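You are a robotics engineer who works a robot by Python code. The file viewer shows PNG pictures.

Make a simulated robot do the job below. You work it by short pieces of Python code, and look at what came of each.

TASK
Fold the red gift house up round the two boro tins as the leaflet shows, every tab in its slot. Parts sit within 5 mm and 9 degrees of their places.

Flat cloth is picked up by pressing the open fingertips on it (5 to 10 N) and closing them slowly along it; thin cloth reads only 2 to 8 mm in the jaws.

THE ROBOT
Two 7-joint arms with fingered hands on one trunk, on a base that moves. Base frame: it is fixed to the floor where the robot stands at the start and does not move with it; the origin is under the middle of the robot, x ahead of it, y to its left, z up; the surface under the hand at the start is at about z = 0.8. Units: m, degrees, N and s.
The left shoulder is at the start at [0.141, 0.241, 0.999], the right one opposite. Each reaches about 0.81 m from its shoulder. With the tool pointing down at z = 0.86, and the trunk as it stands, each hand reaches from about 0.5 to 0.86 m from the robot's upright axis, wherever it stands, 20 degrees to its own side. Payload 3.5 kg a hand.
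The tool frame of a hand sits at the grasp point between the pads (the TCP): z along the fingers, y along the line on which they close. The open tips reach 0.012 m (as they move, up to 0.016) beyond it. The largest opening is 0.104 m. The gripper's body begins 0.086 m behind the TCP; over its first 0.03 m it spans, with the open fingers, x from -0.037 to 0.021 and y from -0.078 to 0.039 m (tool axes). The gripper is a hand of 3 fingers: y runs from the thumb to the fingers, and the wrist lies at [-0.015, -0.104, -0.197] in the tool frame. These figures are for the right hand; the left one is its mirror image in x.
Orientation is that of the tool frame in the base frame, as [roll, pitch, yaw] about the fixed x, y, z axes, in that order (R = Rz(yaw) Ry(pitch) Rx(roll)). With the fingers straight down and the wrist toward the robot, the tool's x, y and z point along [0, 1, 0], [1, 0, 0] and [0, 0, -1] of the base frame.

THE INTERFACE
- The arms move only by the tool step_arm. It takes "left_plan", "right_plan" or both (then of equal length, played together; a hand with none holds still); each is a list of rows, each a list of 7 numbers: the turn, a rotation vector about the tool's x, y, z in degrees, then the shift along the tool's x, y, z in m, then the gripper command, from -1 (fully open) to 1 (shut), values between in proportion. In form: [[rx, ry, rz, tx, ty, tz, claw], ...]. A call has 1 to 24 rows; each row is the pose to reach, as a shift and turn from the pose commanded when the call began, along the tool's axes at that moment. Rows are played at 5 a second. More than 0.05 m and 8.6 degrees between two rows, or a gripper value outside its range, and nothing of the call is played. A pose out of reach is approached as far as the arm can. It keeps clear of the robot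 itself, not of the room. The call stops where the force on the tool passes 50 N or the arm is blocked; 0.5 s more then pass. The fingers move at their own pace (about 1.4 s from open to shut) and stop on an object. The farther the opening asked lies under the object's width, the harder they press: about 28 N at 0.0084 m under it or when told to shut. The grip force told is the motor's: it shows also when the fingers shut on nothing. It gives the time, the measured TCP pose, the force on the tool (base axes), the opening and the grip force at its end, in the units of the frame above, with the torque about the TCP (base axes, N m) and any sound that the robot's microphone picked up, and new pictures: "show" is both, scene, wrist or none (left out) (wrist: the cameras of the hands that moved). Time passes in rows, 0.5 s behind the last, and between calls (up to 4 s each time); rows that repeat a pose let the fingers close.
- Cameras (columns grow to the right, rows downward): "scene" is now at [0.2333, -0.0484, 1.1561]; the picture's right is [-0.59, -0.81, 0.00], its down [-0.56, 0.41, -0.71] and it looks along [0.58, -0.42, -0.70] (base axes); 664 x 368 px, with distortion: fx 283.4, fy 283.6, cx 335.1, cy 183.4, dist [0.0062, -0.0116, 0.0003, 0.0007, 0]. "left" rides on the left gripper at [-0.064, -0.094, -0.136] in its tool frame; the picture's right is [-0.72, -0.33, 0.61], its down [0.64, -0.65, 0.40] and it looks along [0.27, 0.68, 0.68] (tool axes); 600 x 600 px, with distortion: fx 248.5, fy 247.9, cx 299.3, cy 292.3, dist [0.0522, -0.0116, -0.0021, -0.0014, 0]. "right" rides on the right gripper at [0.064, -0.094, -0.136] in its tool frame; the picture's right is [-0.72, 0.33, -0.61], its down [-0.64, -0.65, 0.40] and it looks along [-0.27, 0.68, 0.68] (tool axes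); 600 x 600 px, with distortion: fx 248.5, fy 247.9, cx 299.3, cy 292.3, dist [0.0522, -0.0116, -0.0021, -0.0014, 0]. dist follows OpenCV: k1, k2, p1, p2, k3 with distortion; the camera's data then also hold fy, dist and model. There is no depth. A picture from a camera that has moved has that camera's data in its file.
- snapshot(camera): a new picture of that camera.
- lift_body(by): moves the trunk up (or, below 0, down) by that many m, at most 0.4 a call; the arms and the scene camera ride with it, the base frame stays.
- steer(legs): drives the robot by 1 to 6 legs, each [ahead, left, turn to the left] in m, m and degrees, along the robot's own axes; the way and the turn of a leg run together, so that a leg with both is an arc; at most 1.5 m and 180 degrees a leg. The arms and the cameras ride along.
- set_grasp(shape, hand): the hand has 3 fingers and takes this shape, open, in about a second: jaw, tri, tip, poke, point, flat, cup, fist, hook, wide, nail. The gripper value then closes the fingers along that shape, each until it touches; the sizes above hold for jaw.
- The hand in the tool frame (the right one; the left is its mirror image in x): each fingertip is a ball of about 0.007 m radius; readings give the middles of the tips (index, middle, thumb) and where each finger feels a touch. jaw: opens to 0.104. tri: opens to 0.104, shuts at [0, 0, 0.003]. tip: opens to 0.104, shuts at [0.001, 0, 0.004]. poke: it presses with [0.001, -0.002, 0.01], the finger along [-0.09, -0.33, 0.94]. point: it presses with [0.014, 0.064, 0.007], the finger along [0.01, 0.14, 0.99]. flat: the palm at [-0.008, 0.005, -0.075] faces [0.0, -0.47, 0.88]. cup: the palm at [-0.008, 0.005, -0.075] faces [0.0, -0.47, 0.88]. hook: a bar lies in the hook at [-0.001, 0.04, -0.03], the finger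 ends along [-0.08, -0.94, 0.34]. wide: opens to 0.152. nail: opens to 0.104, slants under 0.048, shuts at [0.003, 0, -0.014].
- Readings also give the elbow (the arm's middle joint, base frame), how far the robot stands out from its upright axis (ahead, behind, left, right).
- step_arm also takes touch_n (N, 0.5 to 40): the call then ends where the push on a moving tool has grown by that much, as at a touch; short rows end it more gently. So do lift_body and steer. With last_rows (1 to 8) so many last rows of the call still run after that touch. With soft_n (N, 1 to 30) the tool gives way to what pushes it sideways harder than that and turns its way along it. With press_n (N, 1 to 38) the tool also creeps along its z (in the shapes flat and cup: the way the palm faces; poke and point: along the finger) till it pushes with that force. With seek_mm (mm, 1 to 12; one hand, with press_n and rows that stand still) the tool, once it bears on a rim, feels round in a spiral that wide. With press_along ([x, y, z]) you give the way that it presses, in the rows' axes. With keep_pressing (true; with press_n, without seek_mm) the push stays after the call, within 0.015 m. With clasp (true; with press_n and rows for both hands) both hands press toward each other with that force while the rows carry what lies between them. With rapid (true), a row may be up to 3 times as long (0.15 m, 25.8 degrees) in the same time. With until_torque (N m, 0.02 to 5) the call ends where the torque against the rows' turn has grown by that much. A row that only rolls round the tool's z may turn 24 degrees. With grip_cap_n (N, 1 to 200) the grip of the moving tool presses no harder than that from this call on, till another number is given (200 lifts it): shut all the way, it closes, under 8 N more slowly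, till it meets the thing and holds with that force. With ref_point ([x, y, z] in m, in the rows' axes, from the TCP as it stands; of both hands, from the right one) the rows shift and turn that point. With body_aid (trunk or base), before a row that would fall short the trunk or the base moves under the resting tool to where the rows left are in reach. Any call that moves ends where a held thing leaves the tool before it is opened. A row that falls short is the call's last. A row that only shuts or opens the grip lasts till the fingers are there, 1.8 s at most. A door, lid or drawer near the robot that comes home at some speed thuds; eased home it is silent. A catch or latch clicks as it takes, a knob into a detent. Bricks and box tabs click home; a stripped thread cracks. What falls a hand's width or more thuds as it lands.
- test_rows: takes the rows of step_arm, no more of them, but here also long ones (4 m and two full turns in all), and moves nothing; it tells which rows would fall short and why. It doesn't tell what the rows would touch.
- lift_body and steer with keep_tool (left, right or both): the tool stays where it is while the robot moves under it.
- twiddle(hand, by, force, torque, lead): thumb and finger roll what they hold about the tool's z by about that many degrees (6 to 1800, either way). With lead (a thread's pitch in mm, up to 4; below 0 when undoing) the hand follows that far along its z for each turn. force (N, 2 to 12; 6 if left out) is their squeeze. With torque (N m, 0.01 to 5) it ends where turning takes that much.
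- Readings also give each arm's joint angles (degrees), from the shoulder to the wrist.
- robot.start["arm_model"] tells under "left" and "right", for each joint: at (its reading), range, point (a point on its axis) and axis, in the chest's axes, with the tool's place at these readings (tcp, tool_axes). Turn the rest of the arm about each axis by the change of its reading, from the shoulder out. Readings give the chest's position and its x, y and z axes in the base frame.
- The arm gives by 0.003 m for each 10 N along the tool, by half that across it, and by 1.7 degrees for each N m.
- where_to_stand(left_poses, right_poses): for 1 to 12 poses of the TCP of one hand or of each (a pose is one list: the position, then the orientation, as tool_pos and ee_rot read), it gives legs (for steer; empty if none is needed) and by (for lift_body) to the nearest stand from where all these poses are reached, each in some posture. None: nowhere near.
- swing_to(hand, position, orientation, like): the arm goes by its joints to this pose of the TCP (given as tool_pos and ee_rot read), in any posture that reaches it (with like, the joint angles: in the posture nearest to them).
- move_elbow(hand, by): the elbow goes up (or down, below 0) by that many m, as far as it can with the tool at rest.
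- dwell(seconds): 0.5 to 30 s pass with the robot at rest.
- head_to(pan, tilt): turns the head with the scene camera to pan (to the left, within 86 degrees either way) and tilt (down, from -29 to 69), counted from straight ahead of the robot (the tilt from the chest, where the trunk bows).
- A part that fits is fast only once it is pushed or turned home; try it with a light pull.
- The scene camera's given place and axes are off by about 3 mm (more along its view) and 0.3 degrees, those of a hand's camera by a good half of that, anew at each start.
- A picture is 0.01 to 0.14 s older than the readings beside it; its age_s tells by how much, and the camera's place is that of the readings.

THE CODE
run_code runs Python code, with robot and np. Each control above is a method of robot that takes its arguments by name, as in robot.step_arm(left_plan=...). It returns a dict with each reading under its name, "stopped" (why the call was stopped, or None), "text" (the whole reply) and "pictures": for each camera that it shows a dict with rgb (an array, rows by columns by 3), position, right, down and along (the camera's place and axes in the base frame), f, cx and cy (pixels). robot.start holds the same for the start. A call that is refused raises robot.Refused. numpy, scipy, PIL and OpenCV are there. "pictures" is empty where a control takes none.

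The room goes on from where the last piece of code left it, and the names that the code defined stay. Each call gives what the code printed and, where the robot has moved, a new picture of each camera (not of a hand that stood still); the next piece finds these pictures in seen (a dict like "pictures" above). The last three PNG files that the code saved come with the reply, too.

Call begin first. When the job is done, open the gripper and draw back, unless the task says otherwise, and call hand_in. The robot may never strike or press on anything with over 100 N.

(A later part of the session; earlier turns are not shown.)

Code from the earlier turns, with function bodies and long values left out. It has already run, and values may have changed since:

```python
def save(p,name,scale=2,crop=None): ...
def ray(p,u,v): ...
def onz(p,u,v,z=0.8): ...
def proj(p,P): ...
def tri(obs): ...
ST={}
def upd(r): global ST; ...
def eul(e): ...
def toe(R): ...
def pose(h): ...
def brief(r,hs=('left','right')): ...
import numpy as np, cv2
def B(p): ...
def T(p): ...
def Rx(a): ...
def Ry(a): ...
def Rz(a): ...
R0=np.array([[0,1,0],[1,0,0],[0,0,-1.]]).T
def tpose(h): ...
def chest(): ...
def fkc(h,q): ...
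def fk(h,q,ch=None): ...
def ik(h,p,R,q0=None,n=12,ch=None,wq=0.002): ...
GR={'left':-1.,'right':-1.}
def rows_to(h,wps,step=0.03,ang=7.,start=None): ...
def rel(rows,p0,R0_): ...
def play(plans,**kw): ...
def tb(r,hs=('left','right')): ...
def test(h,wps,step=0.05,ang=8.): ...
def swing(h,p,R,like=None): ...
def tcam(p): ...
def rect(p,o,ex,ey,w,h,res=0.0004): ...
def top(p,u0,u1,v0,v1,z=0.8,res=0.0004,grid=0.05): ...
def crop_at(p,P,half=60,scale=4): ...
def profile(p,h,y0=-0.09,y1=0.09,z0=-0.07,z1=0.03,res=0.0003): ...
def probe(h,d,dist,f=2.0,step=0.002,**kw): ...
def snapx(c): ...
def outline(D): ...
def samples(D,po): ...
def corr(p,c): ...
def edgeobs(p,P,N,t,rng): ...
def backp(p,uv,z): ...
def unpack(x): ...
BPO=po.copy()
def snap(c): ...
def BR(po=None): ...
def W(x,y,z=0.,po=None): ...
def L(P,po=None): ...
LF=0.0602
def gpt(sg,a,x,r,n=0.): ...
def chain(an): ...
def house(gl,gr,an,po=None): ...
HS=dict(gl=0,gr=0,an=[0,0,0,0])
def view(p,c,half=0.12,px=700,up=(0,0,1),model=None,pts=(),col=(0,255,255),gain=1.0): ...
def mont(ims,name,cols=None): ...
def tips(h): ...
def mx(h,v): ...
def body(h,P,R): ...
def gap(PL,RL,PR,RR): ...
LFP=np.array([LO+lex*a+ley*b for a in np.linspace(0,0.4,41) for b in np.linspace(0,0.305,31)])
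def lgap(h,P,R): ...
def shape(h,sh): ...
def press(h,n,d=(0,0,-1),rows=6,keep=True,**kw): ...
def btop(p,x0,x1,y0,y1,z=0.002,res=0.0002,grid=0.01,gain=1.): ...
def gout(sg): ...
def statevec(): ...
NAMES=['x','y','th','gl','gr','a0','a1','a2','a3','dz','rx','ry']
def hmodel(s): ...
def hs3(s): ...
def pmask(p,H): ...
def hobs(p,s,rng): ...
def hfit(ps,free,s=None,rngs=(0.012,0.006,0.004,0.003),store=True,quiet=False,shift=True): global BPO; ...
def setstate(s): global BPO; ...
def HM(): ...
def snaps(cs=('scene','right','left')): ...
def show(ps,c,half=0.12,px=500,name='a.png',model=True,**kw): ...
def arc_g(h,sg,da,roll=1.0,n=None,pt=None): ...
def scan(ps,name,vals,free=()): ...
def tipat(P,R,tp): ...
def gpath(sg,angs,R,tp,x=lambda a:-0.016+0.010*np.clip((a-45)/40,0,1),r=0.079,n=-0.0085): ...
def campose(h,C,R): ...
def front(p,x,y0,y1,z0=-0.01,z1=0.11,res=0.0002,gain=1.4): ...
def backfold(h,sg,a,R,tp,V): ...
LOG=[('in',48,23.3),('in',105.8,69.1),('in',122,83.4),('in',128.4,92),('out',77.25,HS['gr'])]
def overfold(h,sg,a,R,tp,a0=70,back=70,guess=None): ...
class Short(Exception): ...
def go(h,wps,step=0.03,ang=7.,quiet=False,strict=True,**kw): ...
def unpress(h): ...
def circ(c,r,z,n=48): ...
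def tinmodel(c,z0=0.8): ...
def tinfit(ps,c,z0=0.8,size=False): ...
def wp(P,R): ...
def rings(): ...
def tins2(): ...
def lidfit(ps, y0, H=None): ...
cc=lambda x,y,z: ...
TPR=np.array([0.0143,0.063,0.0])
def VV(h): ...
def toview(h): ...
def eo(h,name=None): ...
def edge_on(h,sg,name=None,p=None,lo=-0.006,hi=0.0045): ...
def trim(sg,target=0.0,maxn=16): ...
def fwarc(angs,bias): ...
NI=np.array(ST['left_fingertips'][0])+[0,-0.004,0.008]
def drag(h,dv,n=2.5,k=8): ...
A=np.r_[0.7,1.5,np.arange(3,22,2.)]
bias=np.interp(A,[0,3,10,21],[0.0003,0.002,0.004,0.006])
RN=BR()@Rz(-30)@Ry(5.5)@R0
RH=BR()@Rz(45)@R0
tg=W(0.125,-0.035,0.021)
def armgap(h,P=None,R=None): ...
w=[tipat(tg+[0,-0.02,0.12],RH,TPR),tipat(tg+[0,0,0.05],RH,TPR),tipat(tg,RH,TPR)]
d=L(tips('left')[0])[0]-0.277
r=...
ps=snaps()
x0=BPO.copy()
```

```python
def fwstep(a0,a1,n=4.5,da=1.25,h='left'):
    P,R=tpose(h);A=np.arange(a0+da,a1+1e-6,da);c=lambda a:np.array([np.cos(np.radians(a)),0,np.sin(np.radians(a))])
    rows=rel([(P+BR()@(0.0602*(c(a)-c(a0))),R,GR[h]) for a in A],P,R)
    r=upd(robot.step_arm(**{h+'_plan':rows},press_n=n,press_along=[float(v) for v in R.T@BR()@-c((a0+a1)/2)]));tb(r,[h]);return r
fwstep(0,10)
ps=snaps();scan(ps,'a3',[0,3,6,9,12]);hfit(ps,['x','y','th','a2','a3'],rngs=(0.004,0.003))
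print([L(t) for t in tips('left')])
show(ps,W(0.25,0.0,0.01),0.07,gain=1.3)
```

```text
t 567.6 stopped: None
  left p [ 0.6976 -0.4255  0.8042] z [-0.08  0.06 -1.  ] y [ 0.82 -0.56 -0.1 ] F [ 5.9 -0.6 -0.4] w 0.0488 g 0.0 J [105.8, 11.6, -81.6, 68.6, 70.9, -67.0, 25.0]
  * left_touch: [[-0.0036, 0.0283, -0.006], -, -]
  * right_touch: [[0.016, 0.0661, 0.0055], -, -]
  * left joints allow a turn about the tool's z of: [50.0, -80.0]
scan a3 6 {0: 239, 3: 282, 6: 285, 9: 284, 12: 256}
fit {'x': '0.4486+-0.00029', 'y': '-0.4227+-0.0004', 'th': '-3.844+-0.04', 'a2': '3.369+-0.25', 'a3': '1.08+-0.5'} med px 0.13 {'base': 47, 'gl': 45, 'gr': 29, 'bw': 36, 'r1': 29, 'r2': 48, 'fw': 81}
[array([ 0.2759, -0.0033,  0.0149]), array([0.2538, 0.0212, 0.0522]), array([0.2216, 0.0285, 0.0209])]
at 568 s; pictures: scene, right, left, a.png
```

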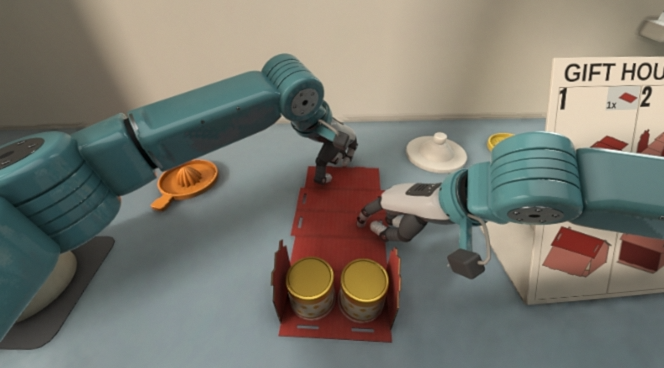

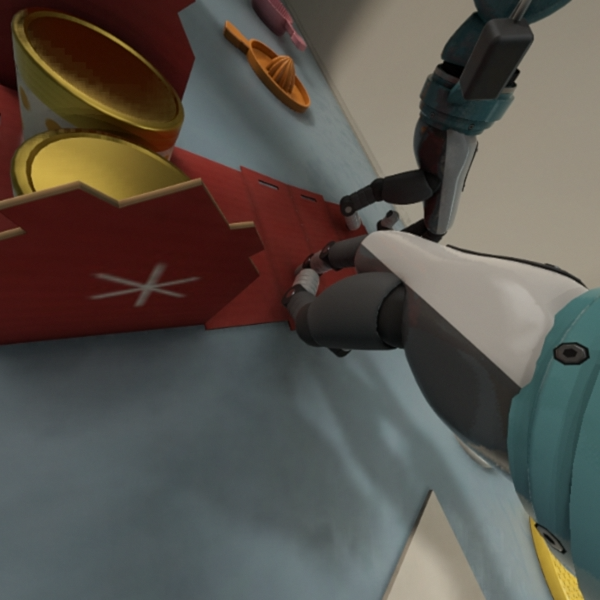

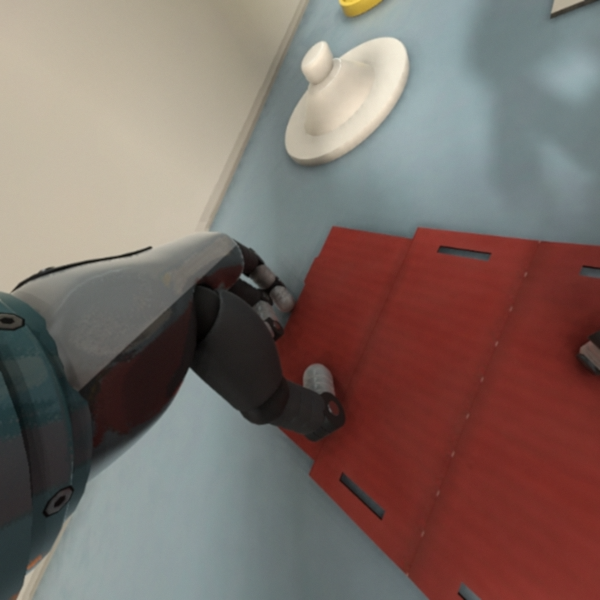

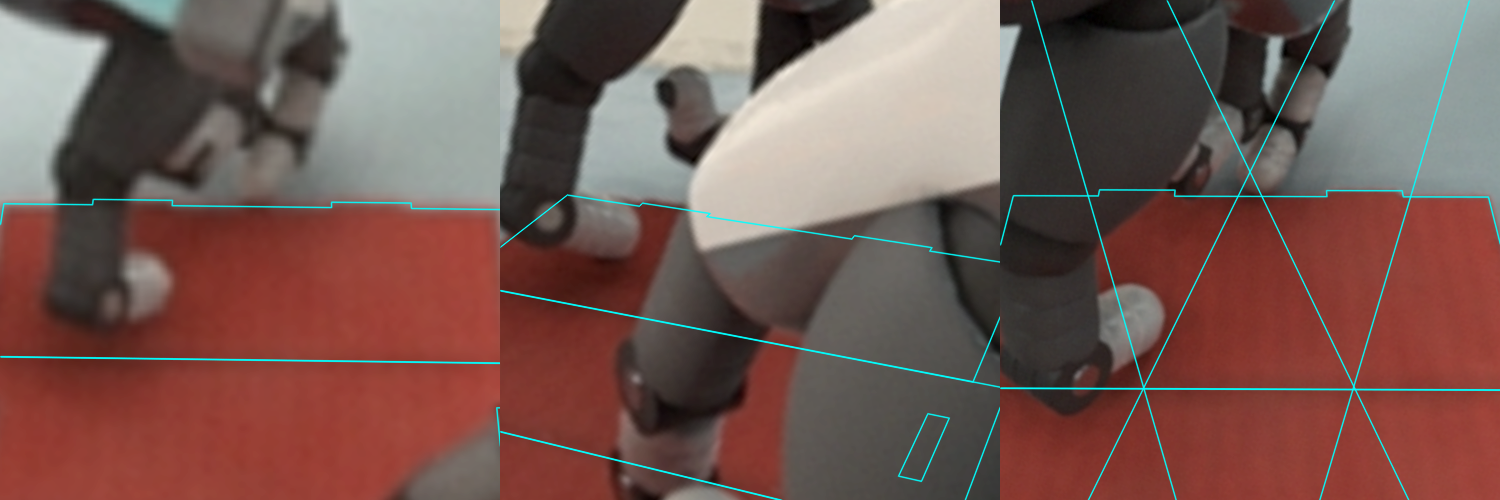

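```python
def edgestep(dz,dx,ang,n=4.0,k=8,h='left'):
    P,R=tpose(h);rows=rel([(P+BR()@(np.array([dx,0,dz])*(i+1)/k),R,GR[h]) for i in range(k)],P,R)
    a=np.radians(ang)
    r=upd(robot.step_arm(**{h+'_plan':rows},press_n=n,press_along=[float(v) for v in R.T@BR()@[-np.cos(a),0,-np.sin(a)]]));tb(r,[h]);return r
def fitchain(ps,free=('a2','a3'),grid=None,more=()):
    if grid:
        import itertools;best=(-1,None)
        for vals in itertools.product(*grid):
            s=statevec()
            for k,v in zip(free,vals): s[NAMES.index(k)]=v
            n=sum(len(hobs(p,s,0.003)) for p in ps)
            if n>best[0]: best=(n,s)
        setstate(best[1])
    hfit(ps,['x','y','th',*free,*more],rngs=(0.005,0.004,0.003))
    o,e,n=chain(HS['an'])[3];print('edge',o+e*LF)
edgestep(0.012,-0.0018,10)
ps=snaps();fitchain(ps,grid=[[0,3,6,9],[0,4,8,13,18]])
print([L(t) for t in tips('left')])
show(ps,W(0.23,0.0,0.015),0.09,gain=1.3)
```

```text
t 569.6 stopped: None
  left p [ 0.6962 -0.4254  0.817 ] z [-0.08  0.06 -1.  ] y [ 0.82 -0.56 -0.1 ] F [ 4.7 -0.1 -0.2] w 0.0489 g 0.0 J [106.8, 11.8, -80.9, 69.0, 71.5, -68.3, 25.1]
  * left_touch: [[-0.0041, 0.0295, -0.0056], -, -]
  * right_touch: [[0.0167, 0.0656, 0.005], -, -]
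  * left joints allow a turn about the tool's z of: [50.0, -80.0]
fit {'x': '0.4488+-0.00052', 'y': '-0.423+-0.00049', 'th': '-3.826+-0.04', 'a2': '7.608+-0.27', 'a3': '4.273+-0.6'} med px 0.13 {'base': 47, 'gl': 44, 'gr': 29, 'bw': 36, 'r1': 32, 'r2': 49, 'fw': 86}
edge [0.2696 0.     0.0207]
[array([ 0.2734, -0.0023,  0.0269]), array([0.2521, 0.0215, 0.065 ]), array([0.22  , 0.0288, 0.0337])]
at 570 s; pictures: scene, left, a.png
```

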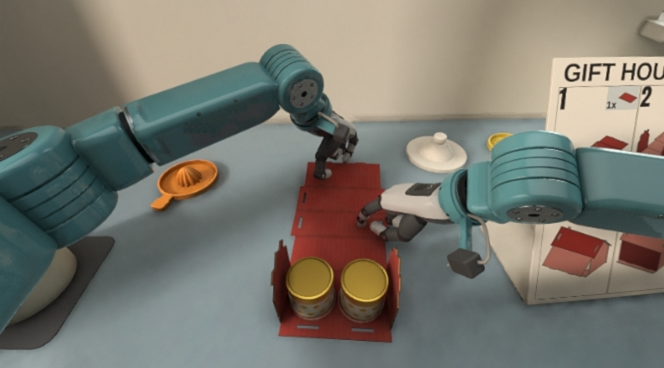

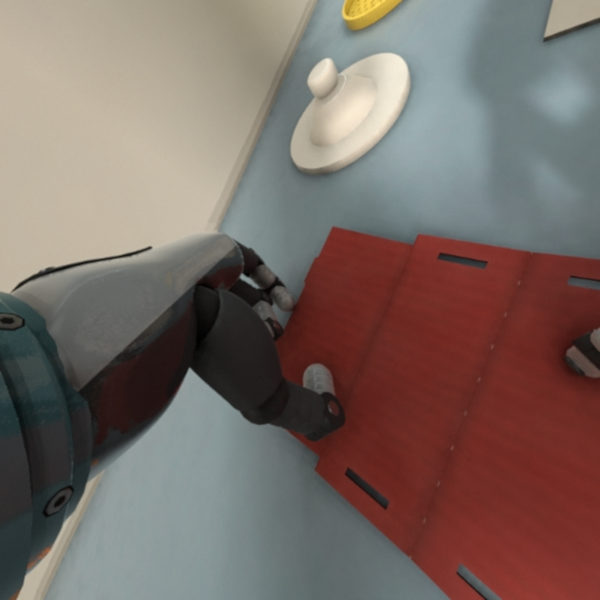

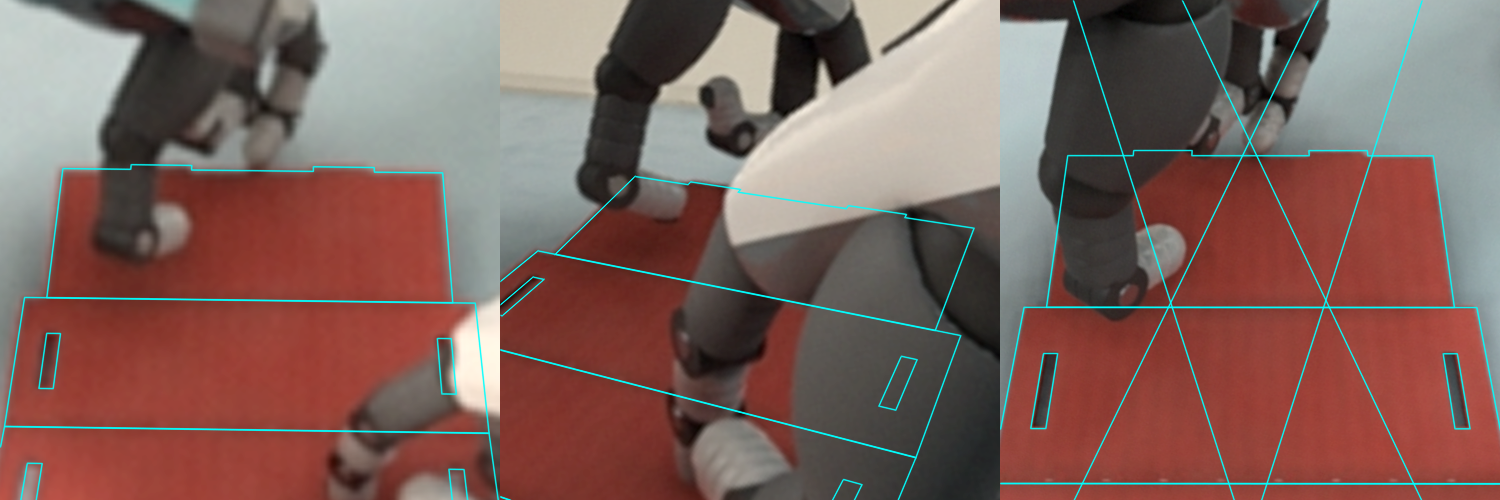

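```python
def liftstep(dl,n):
    fr=chain(HS['an']);o,e,_=fr[3];E=o+e*LF;ch=E-fr[2][0];a=np.degrees(np.arctan2(ch[2],ch[0]));Lc=np.linalg.norm(ch)
    am=np.radians(a+np.degrees(dl/Lc)/2);d=dl*np.array([-np.sin(am),np.cos(am)])-0.06*dl*np.array([np.cos(am),np.sin(am)])
    r=edgestep(d[1],d[0],np.degrees(am),n=n)
    ps=snaps();a2,a3=HS['an'][2:];k=np.degrees(dl/Lc)
    fitchain(ps,grid=[[a2+k*f for f in(0,0.4,0.8)],[a3+k*f for f in(0,0.6,1.2,2)]]);return ps,r
for i in range(2):
    ps,r=liftstep(0.015,3.2)
    if not r.get('left_touch'): break
print([L(t) for t in tips('left')])
show(ps,W(0.21,0.0,0.03),0.10,gain=1.3)
```

```text
t 571.7 stopped: None
  left p [ 0.6905 -0.4263  0.8313] z [-0.08  0.05 -1.  ] y [ 0.82 -0.56 -0.1 ] F [-0.1  0.5  0.5] w 0.0466 g 0.0 J [108.0, 12.0, -80.0, 70.1, 72.1, -69.9, 25.4]
  * right_touch: [[0.0147, 0.066, 0.0057], -, -]
  * left joints allow a turn about the tool's z of: [50.0, -80.0]
fit {'x': '0.4489+-0.00045', 'y': '-0.4233+-0.00042', 'th': '-3.828+-0.038', 'a2': '0.4148+-0.26', 'a3': '-0.1811+-0.54'} med px 0.11 {'base': 47, 'gl': 44, 'gr': 29, 'bw': 33, 'r1': 36, 'r2': 48, 'fw': 100}
edge [0.2714 0.     0.0016]
[array([ 0.2678, -0.003 ,  0.042 ]), array([0.2465, 0.0206, 0.0793]), array([0.2144, 0.0279, 0.0479])]
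at 572 s; pictures: scene, left, a.png
```

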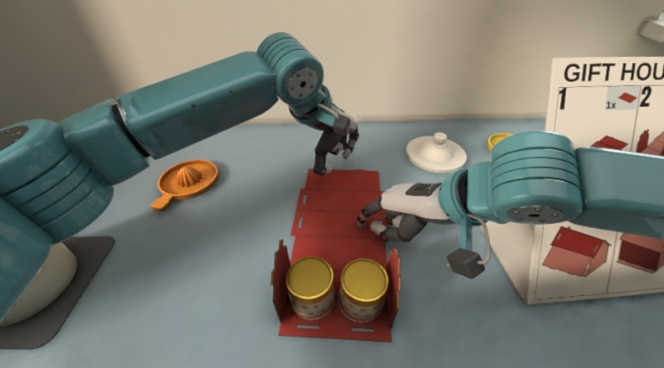

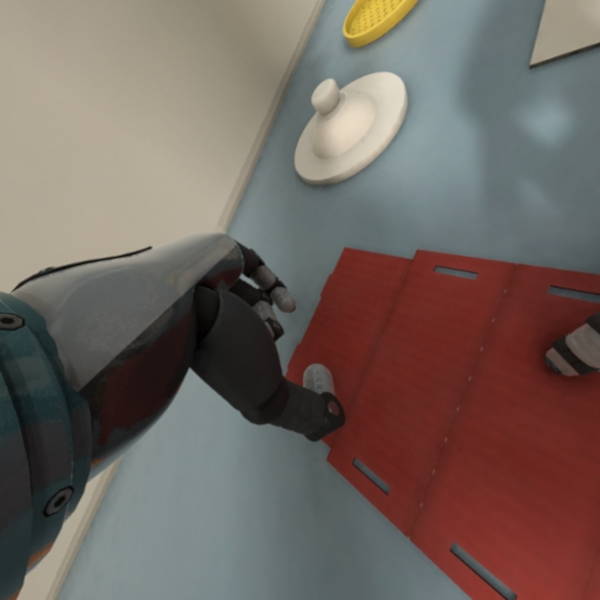

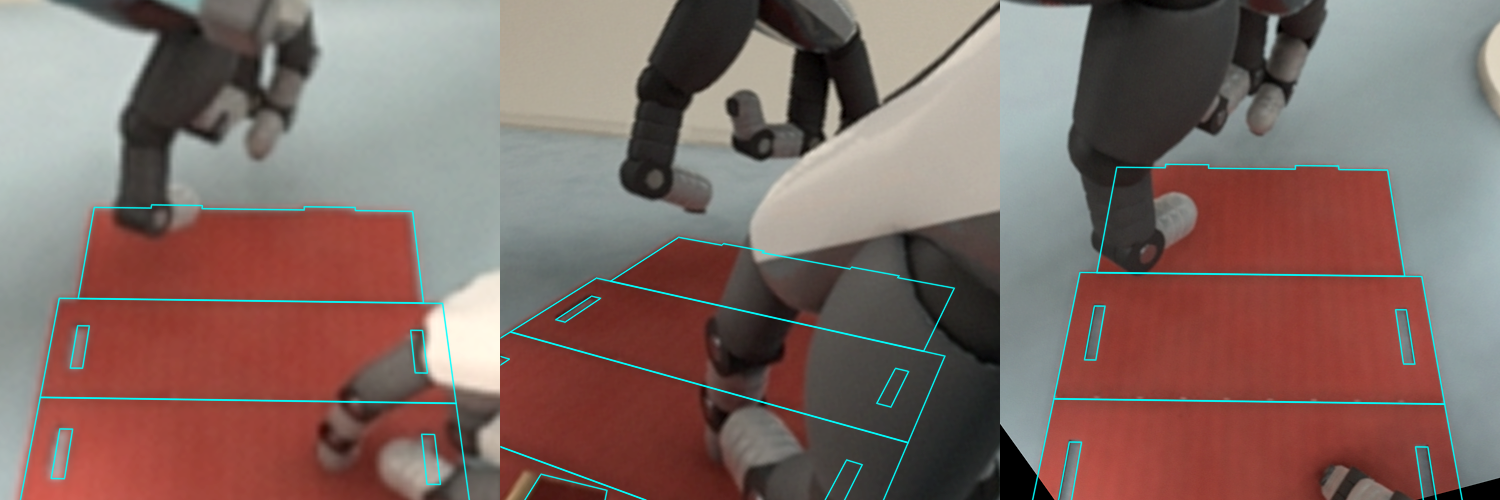

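```python
unpress('right')
RH=BR()@Rz(36)@R0;tg=W(0.174,-0.042,0.021)
w=[tipat(tg+[0,0,0.008],RH,TPR),tipat(tg,RH,TPR)]
for P,R in w: print(gap(*tpose('left'),P,R),lgap('right',P,R),armgap('right',P,R))
r=go('right',w,quiet=True)
r=probe('right',[0,0,-1],0.02,2.5,quiet=True);assert r['stopped']
r=press('right',13)
ps=snaps();HS['an']=[0,0,0,0];hfit(ps,['x','y','th'],rngs=(0.009,0.006,0.004,0.003))
RN=BR()@Rz(-30)@Ry(5.5)@R0
def nail_in(y=-0.005):
    r=go('left',[tipat(W(0.281,y,0.025),RN,NI),tipat(W(0.281,y,0.008),RN,NI)],quiet=True)
    r=probe('left',[0,0,-1],0.016,2.0,step=0.001,quiet=True);assert r['stopped']
    r=press('left',3,keep=False,rows=4)
    d=L(tips('left')[0])[0]-0.277
    drag('left',BR()@[-d,0,0],n=3)
    for i in range(8):
        r=upd(robot.dwell(seconds=0.6));F=BR().T@T(r['left_contact_force']);print(F,L(tips('left')[0]),ST.get('left_touch'))
        if F[0]>5.5: break
        P,R=tpose('left');rows=rel([(P+BR()@[-0.001,0,0],R,GR['left'])],P,R)
        upd(robot.step_arm(left_plan=rows*3,press_n=3,press_along=[float(v) for v in R.T@[0,0,-1]]))
nail_in()
fwstep(0,12.5,n=5)
ps=snaps();fitchain(ps,free=('a3',),grid=[[0,4,8,12]])
show(ps,W(0.22,0.0,0.015),0.1,gain=1.3)
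```

```text
t 573.3 stopped: None
  right p [ 0.5324 -0.5179  0.8069] z [ 0.01  0.01 -1.  ] y [0.76 0.65 0.01] F [1.4 0.8 3.7] w 0.0958 g 0.1 J [106.6, 47.4, -86.2, 126.2, 64.8, -63.3, 42.9]
  * right_touch: [[0.0139, 0.0619, 0.0054], -, -]
  * right joints allow a turn about the tool's z of: [130.0, -160.0]
t 574.3 stopped: None
  right p [ 0.5331 -0.5177  0.8247] z [-0. -0. -1.] y [ 0.76  0.65 -0.  ] F [ 1.   0.3 -0.9] w 0.0958 g 0.1 J [108.6, 47.1, -84.7, 125.7, 68.5, -65.3, 41.9]
  * right joints allow a turn about the tool's z of: [130.0, -160.0]
(0.056, (6, 1)) 0.039 0.023
(0.061, (6, 1)) 0.036 0.02
t 579.3 stopped: None
  right p [ 0.5734 -0.5217  0.8039] z [ 0.02  0.02 -1.  ] y [0.84 0.54 0.03] F [-4.  -2.8 11.6] w 0.0002 g 0.0 J [104.7, 44.8, -85.3, 119.9, 60.3, -64.5, 47.4]
  * right_touch: [[0.0151, 0.0662, 0.005], -, -]
  * right joints allow a turn about the tool's z of: [100.0, -180.0]
fit {'x': '0.449+-0.0004', 'y': '-0.4225+-0.00048', 'th': '-4.052+-0.042'} med px 0.14 {'base': 39, 'gl': 44, 'gr': 23, 'bw': 38, 'r1': 48, 'r2': 42, 'fw': 98}
t 584.1 stopped: None
  left p [ 0.7069 -0.4313  0.7973] z [-0.08  0.05 -1.  ] y [ 0.82 -0.56 -0.09] F [0.3 0.9 2.6] w 0.0488 g 0.1 J [104.5, 9.2, -80.5, 63.9, 70.2, -66.0, 22.1]
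  * left_touch: [[-0.0043, 0.0277, -0.0048], -, -]
  * right_touch: [[0.0159, 0.0668, 0.0053], -, -]
  * left joints allow a turn about the tool's z of: [40.0, -80.0]
t 586.5 stopped: None
  left p [ 0.6998 -0.4298  0.7966] z [-0.08  0.05 -1.  ] y [ 0.82 -0.56 -0.09] F [ 2.2 -0.1  3.4] w 0.0489 g 0.0 J [104.2, 10.6, -80.6, 67.4, 69.4, -66.6, 24.3]
  * left_touch: [[-0.0044, 0.029, -0.0062], -, -]
  * right_touch: [[0.0151, 0.0668, 0.0048], -, -]
  * left joints allow a turn about the tool's z of: [50.0, -80.0]
[ 1.0786 -0.3698  3.5   ] [ 0.2778 -0.0075  0.0058] [[-0.0046, 0.0279, -0.0043], None, None]
[0.3458 0.2245 3.3   ] [ 0.2758 -0.0075  0.0085] [[-0.0045, 0.0286, -0.0058], None, None]
[0.6324 0.0057 4.1   ] [ 0.2755 -0.0084  0.0086] [[-0.0043, 0.0289, -0.0048], None, None]
[3.0026 0.1852 2.3   ] [ 0.2743 -0.008   0.0067] [[-0.0039, 0.0303, -0.0058], None, None]
[ 5.1569 -0.2381  3.1   ] [ 0.274  -0.0081  0.0068] [[-0.0025, 0.0295, -0.0061], None, None]
[6.7026 0.187  2.7   ] [ 0.2739 -0.0063  0.0066] [[-0.0031, 0.0296, -0.0055], None, None]
t 597.5 stopped: None
  left p [ 0.6948 -0.4299  0.8089] z [-0.08  0.06 -1.  ] y [ 0.82 -0.56 -0.1 ] F [ 4.9  1.2 -0.5] w 0.0478 g 0.0 J [105.2, 11.1, -79.9, 68.8, 69.6, -68.4, 25.2]
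  * left_touch: [[-0.002, 0.0278, -0.0075], -, -]
  * right_touch: [[0.0165, 0.0652, 0.0046], -, -]
  * left joints allow a turn about the tool's z of: [50.0, -80.0]
fit {'x': '0.4476+-0.00051', 'y': '-0.4239+-0.00044', 'th': '-3.561+-0.045', 'a3': '11.42+-0.21'} med px 0.13 {'base': 38, 'gl': 45, 'gr': 26, 'bw': 37, 'r1': 43, 'r2': 43, 'fw': 87}
edge [0.2702 0.     0.0129]
at 597 s; pictures: scene, right, left, a.png
```

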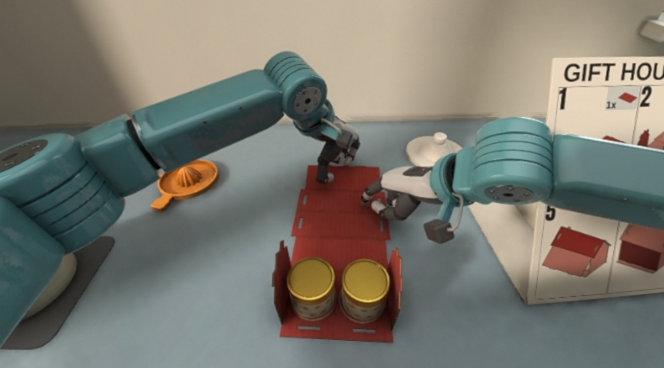

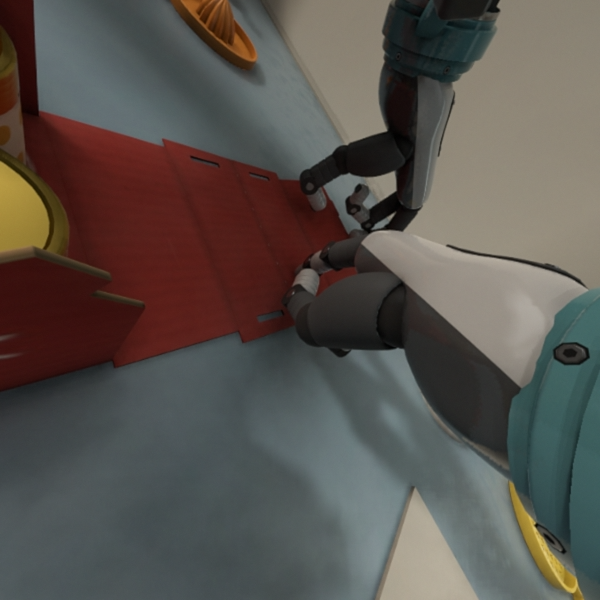

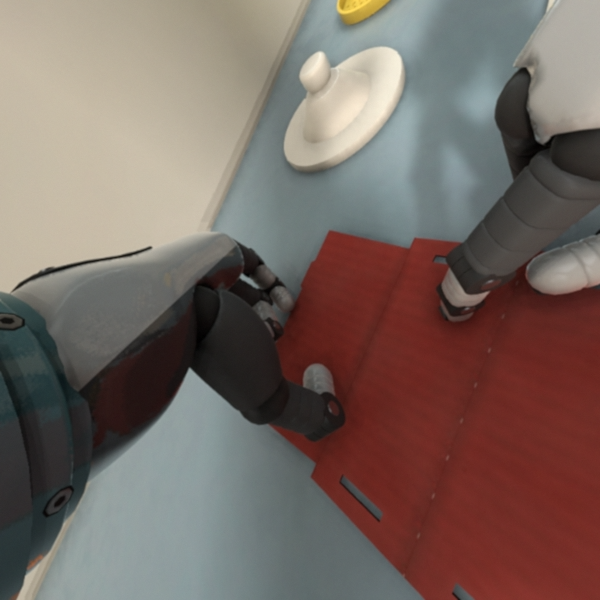

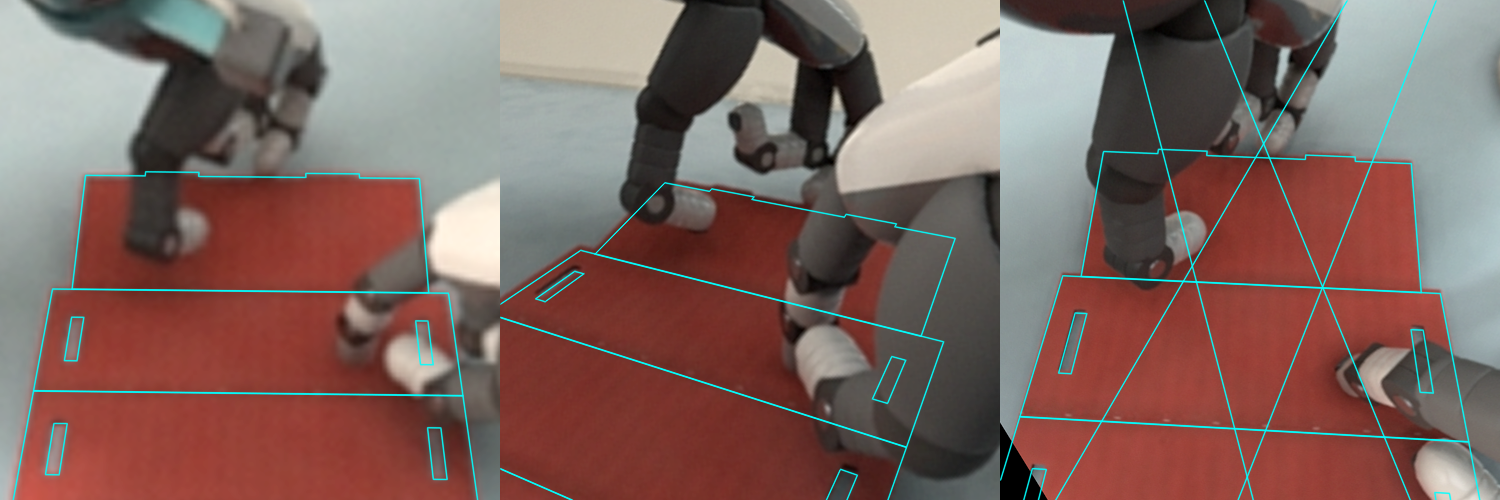

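```python
for i in range(4):
    a=HS['an'][3]
    r=fwstep(a,a+10,n=4.5)
    ps=snaps();fitchain(ps,free=('a3',),grid=[[0,a/2,a,a+5,a+10]])
    if HS['an'][3]<a+4: break
show(ps,W(0.22,0.0,0.025),0.1,gain=1.3)
```

```text
t 599.4 stopped: None
  left p [ 0.691  -0.4289  0.8179] z [-0.08  0.06 -1.  ] y [ 0.82 -0.56 -0.1 ] F [3.9 0.8 0.2] w 0.0485 g 0.1 J [106.0, 11.5, -79.4, 70.1, 69.9, -69.6, 26.0]
  * left_touch: [[-0.0034, 0.0285, -0.0069], -, -]
  * right_touch: [[0.0161, 0.0659, 0.0048], -, -]
  * left joints allow a turn about the tool's z of: [50.0, -80.0]
fit {'x': '0.4477+-0.00038', 'y': '-0.4236+-0.00039', 'th': '-3.592+-0.041', 'a3': '20.47+-0.25'} med px 0.12 {'base': 38, 'gl': 44, 'gr': 26, 'bw': 36, 'r1': 46, 'r2': 44, 'fw': 85}
edge [0.2676 0.     0.0221]
t 601.3 stopped: None
  left p [ 0.6853 -0.4288  0.828 ] z [-0.08  0.06 -1.  ] y [ 0.82 -0.56 -0.09] F [ 4.1  1.1 -0.1] w 0.0491 g 0.0 J [106.7, 12.1, -78.9, 71.8, 70.1, -70.8, 26.9]
  * left_touch: [[-0.0033, 0.029, -0.0055], -, -]
  * right_touch: [[0.0151, 0.0656, 0.0052], -, -]
  * left joints allow a turn about the tool's z of: [50.0, -90.0]
fit {'x': '0.4474+-0.00037', 'y': '-0.4243+-0.00048', 'th': '-3.632+-0.039', 'a3': '30.13+-0.29'} med px 0.10 {'base': 38, 'gl': 44, 'gr': 26, 'bw': 37, 'r1': 48, 'r2': 42, 'fw': 84}
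edge [0.2633 0.     0.0312]
t 603.4 stopped: None
  left p [ 0.6796 -0.4274  0.8379] z [-0.08  0.06 -1.  ] y [ 0.82 -0.56 -0.1 ] F [2.6 0.4 1.5] w 0.0489 g 0.1 J [107.4, 12.9, -78.4, 74.1, 70.3, -72.1, 28.1]
  * left_touch: [[-0.0028, 0.0279, -0.0072], -, -]
  * right_touch: [[0.0166, 0.0672, 0.0046], -, -]
  * left joints allow a turn about the tool's z of: [60.0, -90.0]
fit {'x': '0.4473+-0.00044', 'y': '-0.4236+-0.0005', 'th': '-3.616+-0.04', 'a3': '42.56+-0.37'} med px 0.12 {'base': 36, 'gl': 44, 'gr': 25, 'bw': 38, 'r1': 48, 'r2': 43, 'fw': 84}
edge [0.2555 0.     0.0417]
t 605.5 stopped: None
  left p [ 0.6713 -0.4275  0.844 ] z [-0.08  0.06 -1.  ] y [ 0.82 -0.56 -0.1 ] F [4.5 0.3 1.9] w 0.0489 g 0.1 J [107.8, 13.8, -78.0, 76.8, 70.2, -73.2, 29.8]
  * left_touch: [[-0.0032, 0.0291, -0.0079], -, -]
  * right_touch: [[0.0154, 0.066, 0.0057], -, -]
  * left joints allow a turn about the tool's z of: [60.0, -90.0]
fit {'x': '0.4477+-0.0004', 'y': '-0.4239+-0.0004', 'th': '-3.562+-0.04', 'a3': '52.57+-0.47'} med px 0.13 {'base': 38, 'gl': 45, 'gr': 26, 'bw': 37, 'r1': 54, 'r2': 41, 'fw': 83}
edge [0.2478 0.     0.0488]
at 606 s; pictures: scene, right, left, a.png
```

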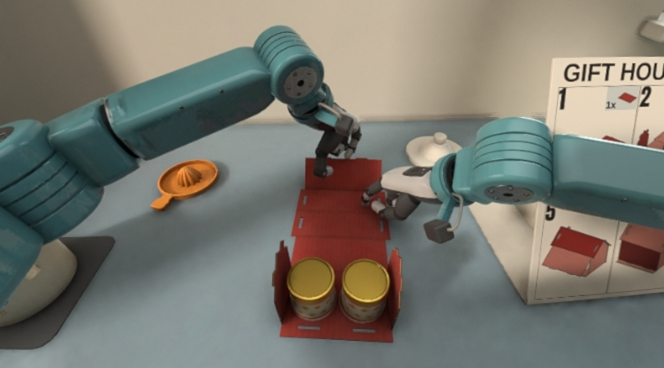

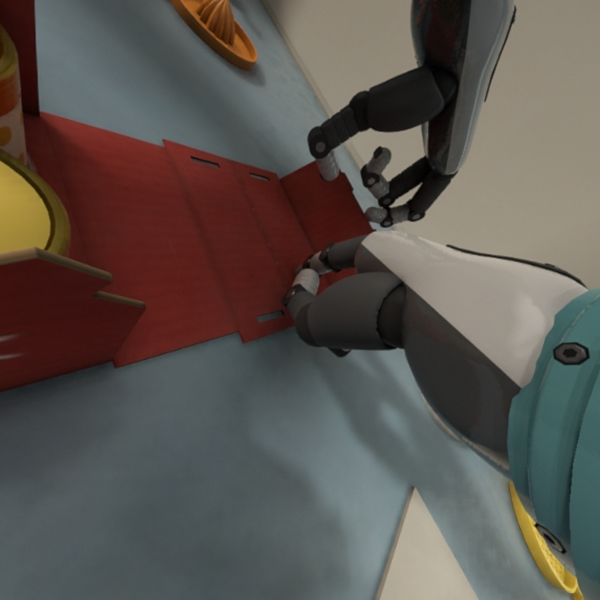

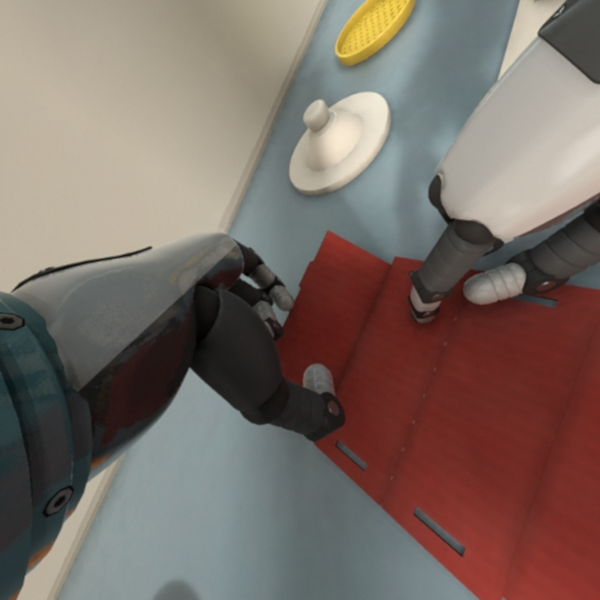

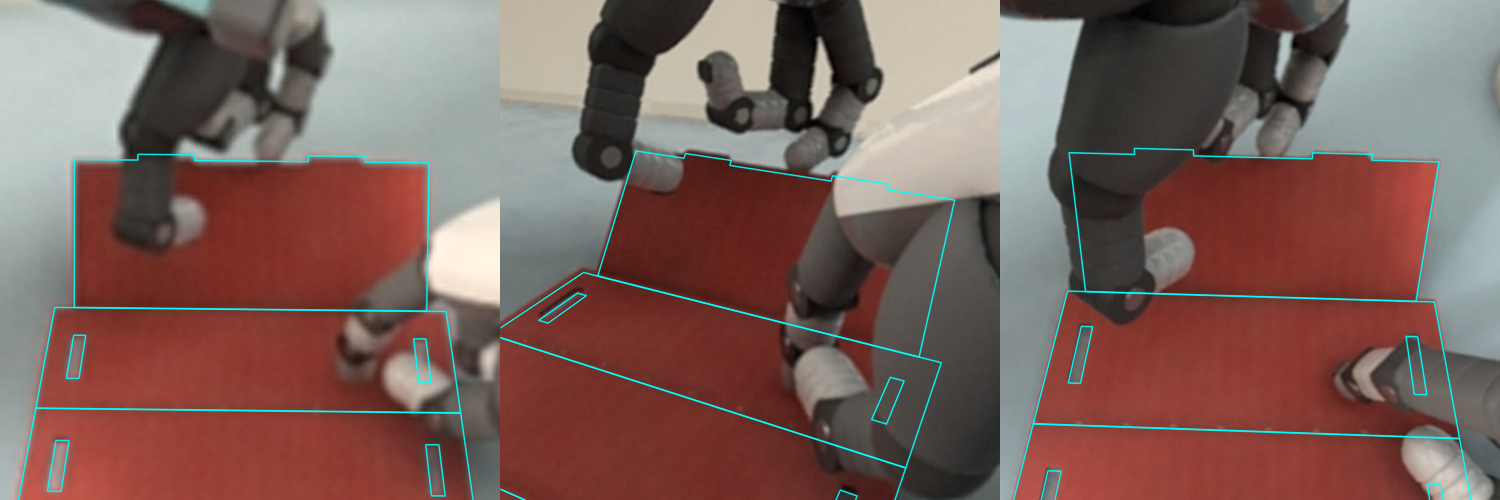

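```python
a=HS['an'][3]
r=fwstep(a,a+6.25,n=4)
ps=snaps();fitchain(ps,free=('a3',),grid=[[26,a,a+6]]);a1=HS['an'][3]
if a1>45:
    r=fwstep(a1,a1+1.25,n=1.5)
    P,R=tpose('left');c=lambda a:np.array([np.cos(np.radians(a)),0,np.sin(np.radians(a))])
    w=[(P+BR()@((0.0602+0.0003*(i+1))*c(a)-0.0602*c(a1)),R) for i,a in enumerate(np.arange(a1-3,26,-3))]
    w+=[(w[-1][0]+BR()@[0.012,0,0.004],R),(w[-1][0]+BR()@[0.012,0.0,0.05],R)]
    r=go('left',w,step=0.01)
else:
    P,R=tpose('left');r=go('left',[(P+[0,0,0.04],R)])
ps=snaps();fitchain(ps,free=('a3',),grid=[[20,25,30,35]]);LOG.append(('fw',a1,HS['an'][3]))
show(ps,W(0.22,0.0,0.025),0.1,gain=1.3)
# locate the juicer
pj=snap('scene');print(onz(pj,186,178,0.812),onz(pj,160,203,0.812),onz(pj,220,172,0.812))
```

```text
t 607.1 stopped: None
  left p [ 0.6654 -0.4284  0.8493] z [-0.08  0.05 -1.  ] y [ 0.82 -0.56 -0.09] F [ 2.4 -0.6  2.9] w 0.049 g 0.0 J [108.1, 14.4, -77.7, 78.5, 70.2, -74.0, 30.8]
  * left_touch: [[-0.0034, 0.0276, -0.0063], -, -]
  * right_touch: [[0.0159, 0.0673, 0.0054], -, -]
  * left joints allow a turn about the tool's z of: [60.0, -90.0]
fit {'x': '0.4478+-0.00038', 'y': '-0.4242+-0.00042', 'th': '-3.612+-0.036', 'a3': '60.65+-0.39'} med px 0.14 {'base': 38, 'gl': 45, 'gr': 25, 'bw': 38, 'r1': 58, 'r2': 43, 'fw': 83}
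edge [0.2407 0.     0.0535]
t 607.9 stopped: None
  left p [ 0.665  -0.4274  0.8485] z [-0.08  0.06 -1.  ] y [ 0.82 -0.56 -0.1 ] F [2.2 0.6 1.4] w 0.0487 g 0.2 J [108.2, 14.4, -77.7, 78.6, 70.3, -74.1, 30.8]
  * left_touch: [[-0.0032, 0.0292, -0.0069], -, -]
  * right_touch: [[0.0156, 0.0656, 0.0049], -, -]
  * left joints allow a turn about the tool's z of: [60.0, -90.0]
t 612.9 stopped: None
  left p [ 0.7049 -0.4301  0.8731] z [-0.08  0.06 -1.  ] y [ 0.82 -0.56 -0.1 ] F [0.  0.2 0.1] w 0.0488 g 0.1 J [110.5, 8.1, -74.7, 62.5, 72.8, -74.5, 20.2]
  * right_touch: [[0.014, 0.0641, 0.0049], -, -]
  * left joints allow a turn about the tool's z of: [40.0, -70.0]
fit {'x': '0.4477+-0.00038', 'y': '-0.4236+-0.00044', 'th': '-3.578+-0.039', 'a3': '36.45+-0.27'} med px 0.11 {'base': 38, 'gl': 44, 'gr': 25, 'bw': 38, 'r1': 49, 'r2': 46, 'fw': 111}
edge [0.2596 0.     0.0368]
[ 0.6851 -0.1369  0.812 ] [ 0.6184 -0.1168  0.812 ] [ 0.7023 -0.1972  0.812 ]
at 613 s; pictures: scene, left, a.png
```

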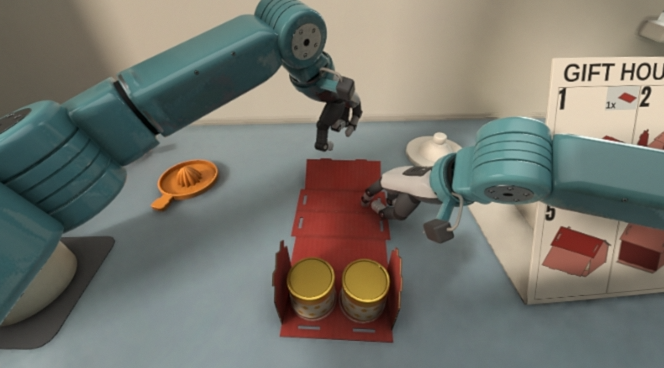

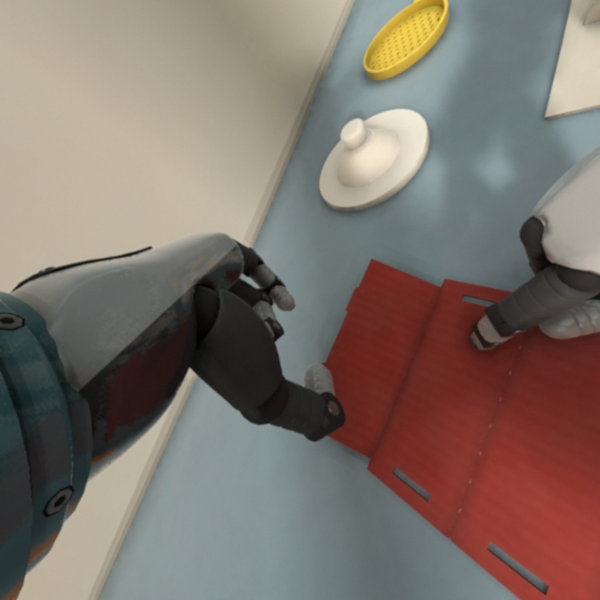

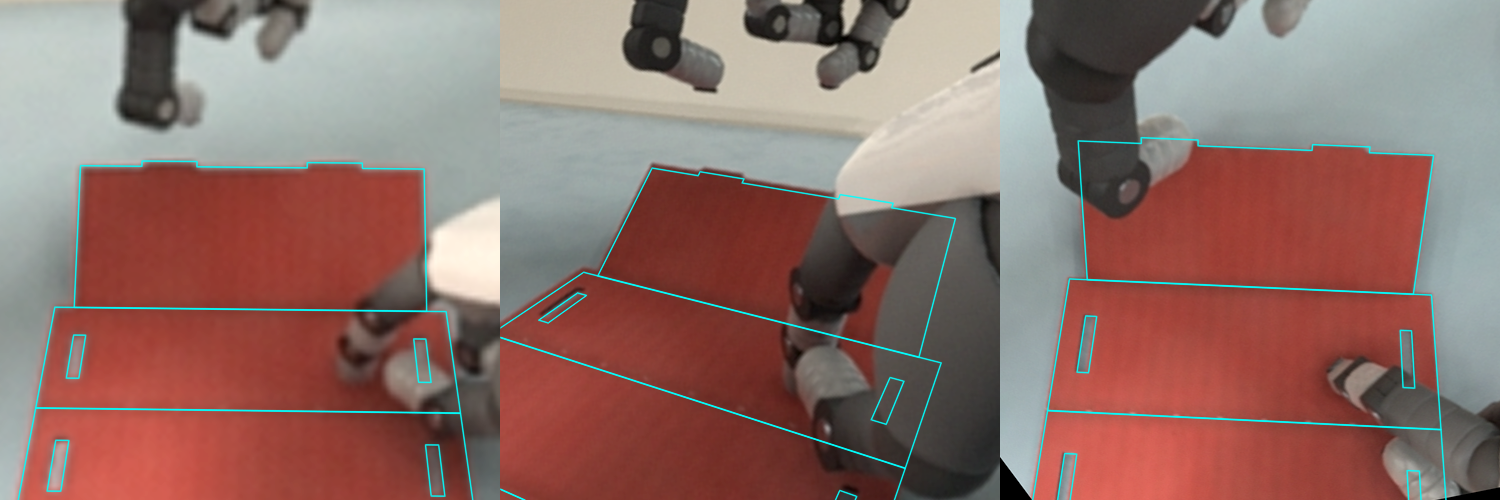

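```python
import inspect
print(BPO,HS)
for h in ['left','right']:
    print(h,tpose(h))
ps=snaps()
print([k for k in ST.keys()])
```

```text
[ 0.4477 -0.4236 -0.0624] {'gl': np.float64(89.46610622460575), 'gr': np.float64(88.92855116161665), 'an': [np.float64(0.0), np.float64(0.0), np.float64(0.0), np.float64(36.448939128874365)], 'tilt': [np.float64(0.0), np.float64(0.0), np.float64(0.0)]}
left (array([ 0.7049, -0.4301,  0.8731]), array([[ 0.5664,  0.8204, -0.078 ],
       [ 0.8241, -0.5637,  0.0557],
       [ 0.0017, -0.0958, -0.9954]]))
right (array([ 0.5742, -0.52  ,  0.8051]), array([[-0.5373,  0.8427,  0.0329],
       [ 0.8434,  0.5368,  0.023 ],
       [ 0.0017,  0.0401, -0.9992]]))
['stopped', 'text', 'time', 'left_tool_pos', 'left_ee_rot', 'left_contact_force', 'left_wrist_torque', 'left_gripper_width', 'left_grip_force', 'left_shape', 'left_fingertips', 'left_joint angles', 'left_elbow', 'right_tool_pos', 'right_ee_rot', 'right_contact_force', 'right_still pressing with', 'right_wrist_torque', 'right_gripper_width', 'right_grip_force', 'right_shape', 'right_fingertips', 'right_touch', 'right_joint angles', 'right_elbow', "left joints allow a turn about the tool's z of", 'trunk travel left (down, up)', 'robot x, y, heading', 'stands out', 'chest position', 'chest axes', 'head pan, tilt']
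at 613 s; pictures: none, as the robot has not moved
```

```python
from PIL import Image
show(ps, W(0.08,0,0.03), half=0.17, px=600, name='a.png')
Image.fromarray(ps[0]['rgb']).save('s.png')
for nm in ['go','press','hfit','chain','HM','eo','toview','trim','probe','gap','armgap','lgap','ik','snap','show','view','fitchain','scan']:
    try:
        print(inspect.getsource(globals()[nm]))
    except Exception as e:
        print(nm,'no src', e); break
print(ST['text'])
```

```text
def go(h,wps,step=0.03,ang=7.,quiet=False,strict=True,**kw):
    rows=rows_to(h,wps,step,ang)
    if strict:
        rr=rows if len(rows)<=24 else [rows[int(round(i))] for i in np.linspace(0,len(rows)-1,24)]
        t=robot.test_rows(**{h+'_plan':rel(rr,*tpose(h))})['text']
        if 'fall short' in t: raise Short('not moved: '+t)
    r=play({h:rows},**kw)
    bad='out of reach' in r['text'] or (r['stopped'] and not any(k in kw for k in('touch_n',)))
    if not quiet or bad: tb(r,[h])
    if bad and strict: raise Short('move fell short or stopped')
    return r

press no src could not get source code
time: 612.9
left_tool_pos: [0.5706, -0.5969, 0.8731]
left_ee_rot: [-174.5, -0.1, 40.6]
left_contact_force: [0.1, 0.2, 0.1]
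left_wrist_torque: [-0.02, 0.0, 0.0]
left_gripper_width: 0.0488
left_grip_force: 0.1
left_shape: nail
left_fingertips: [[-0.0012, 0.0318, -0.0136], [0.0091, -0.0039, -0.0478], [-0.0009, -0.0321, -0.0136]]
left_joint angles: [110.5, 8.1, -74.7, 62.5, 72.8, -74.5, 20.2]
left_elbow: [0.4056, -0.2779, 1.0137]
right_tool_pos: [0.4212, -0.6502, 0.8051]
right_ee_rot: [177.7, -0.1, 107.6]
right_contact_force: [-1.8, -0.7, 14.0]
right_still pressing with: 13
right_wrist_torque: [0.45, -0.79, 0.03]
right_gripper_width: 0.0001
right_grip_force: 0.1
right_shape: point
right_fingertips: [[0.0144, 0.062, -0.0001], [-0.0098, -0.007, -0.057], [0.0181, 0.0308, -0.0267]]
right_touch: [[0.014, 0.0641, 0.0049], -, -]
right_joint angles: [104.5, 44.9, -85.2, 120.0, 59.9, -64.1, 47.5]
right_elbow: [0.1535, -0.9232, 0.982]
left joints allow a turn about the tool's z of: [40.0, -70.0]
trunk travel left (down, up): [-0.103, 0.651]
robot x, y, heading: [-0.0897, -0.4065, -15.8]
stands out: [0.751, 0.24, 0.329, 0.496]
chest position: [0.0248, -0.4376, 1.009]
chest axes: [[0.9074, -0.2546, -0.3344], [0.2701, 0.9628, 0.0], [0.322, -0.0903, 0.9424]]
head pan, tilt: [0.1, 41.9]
at 613 s; pictures: a.png, s.png
```

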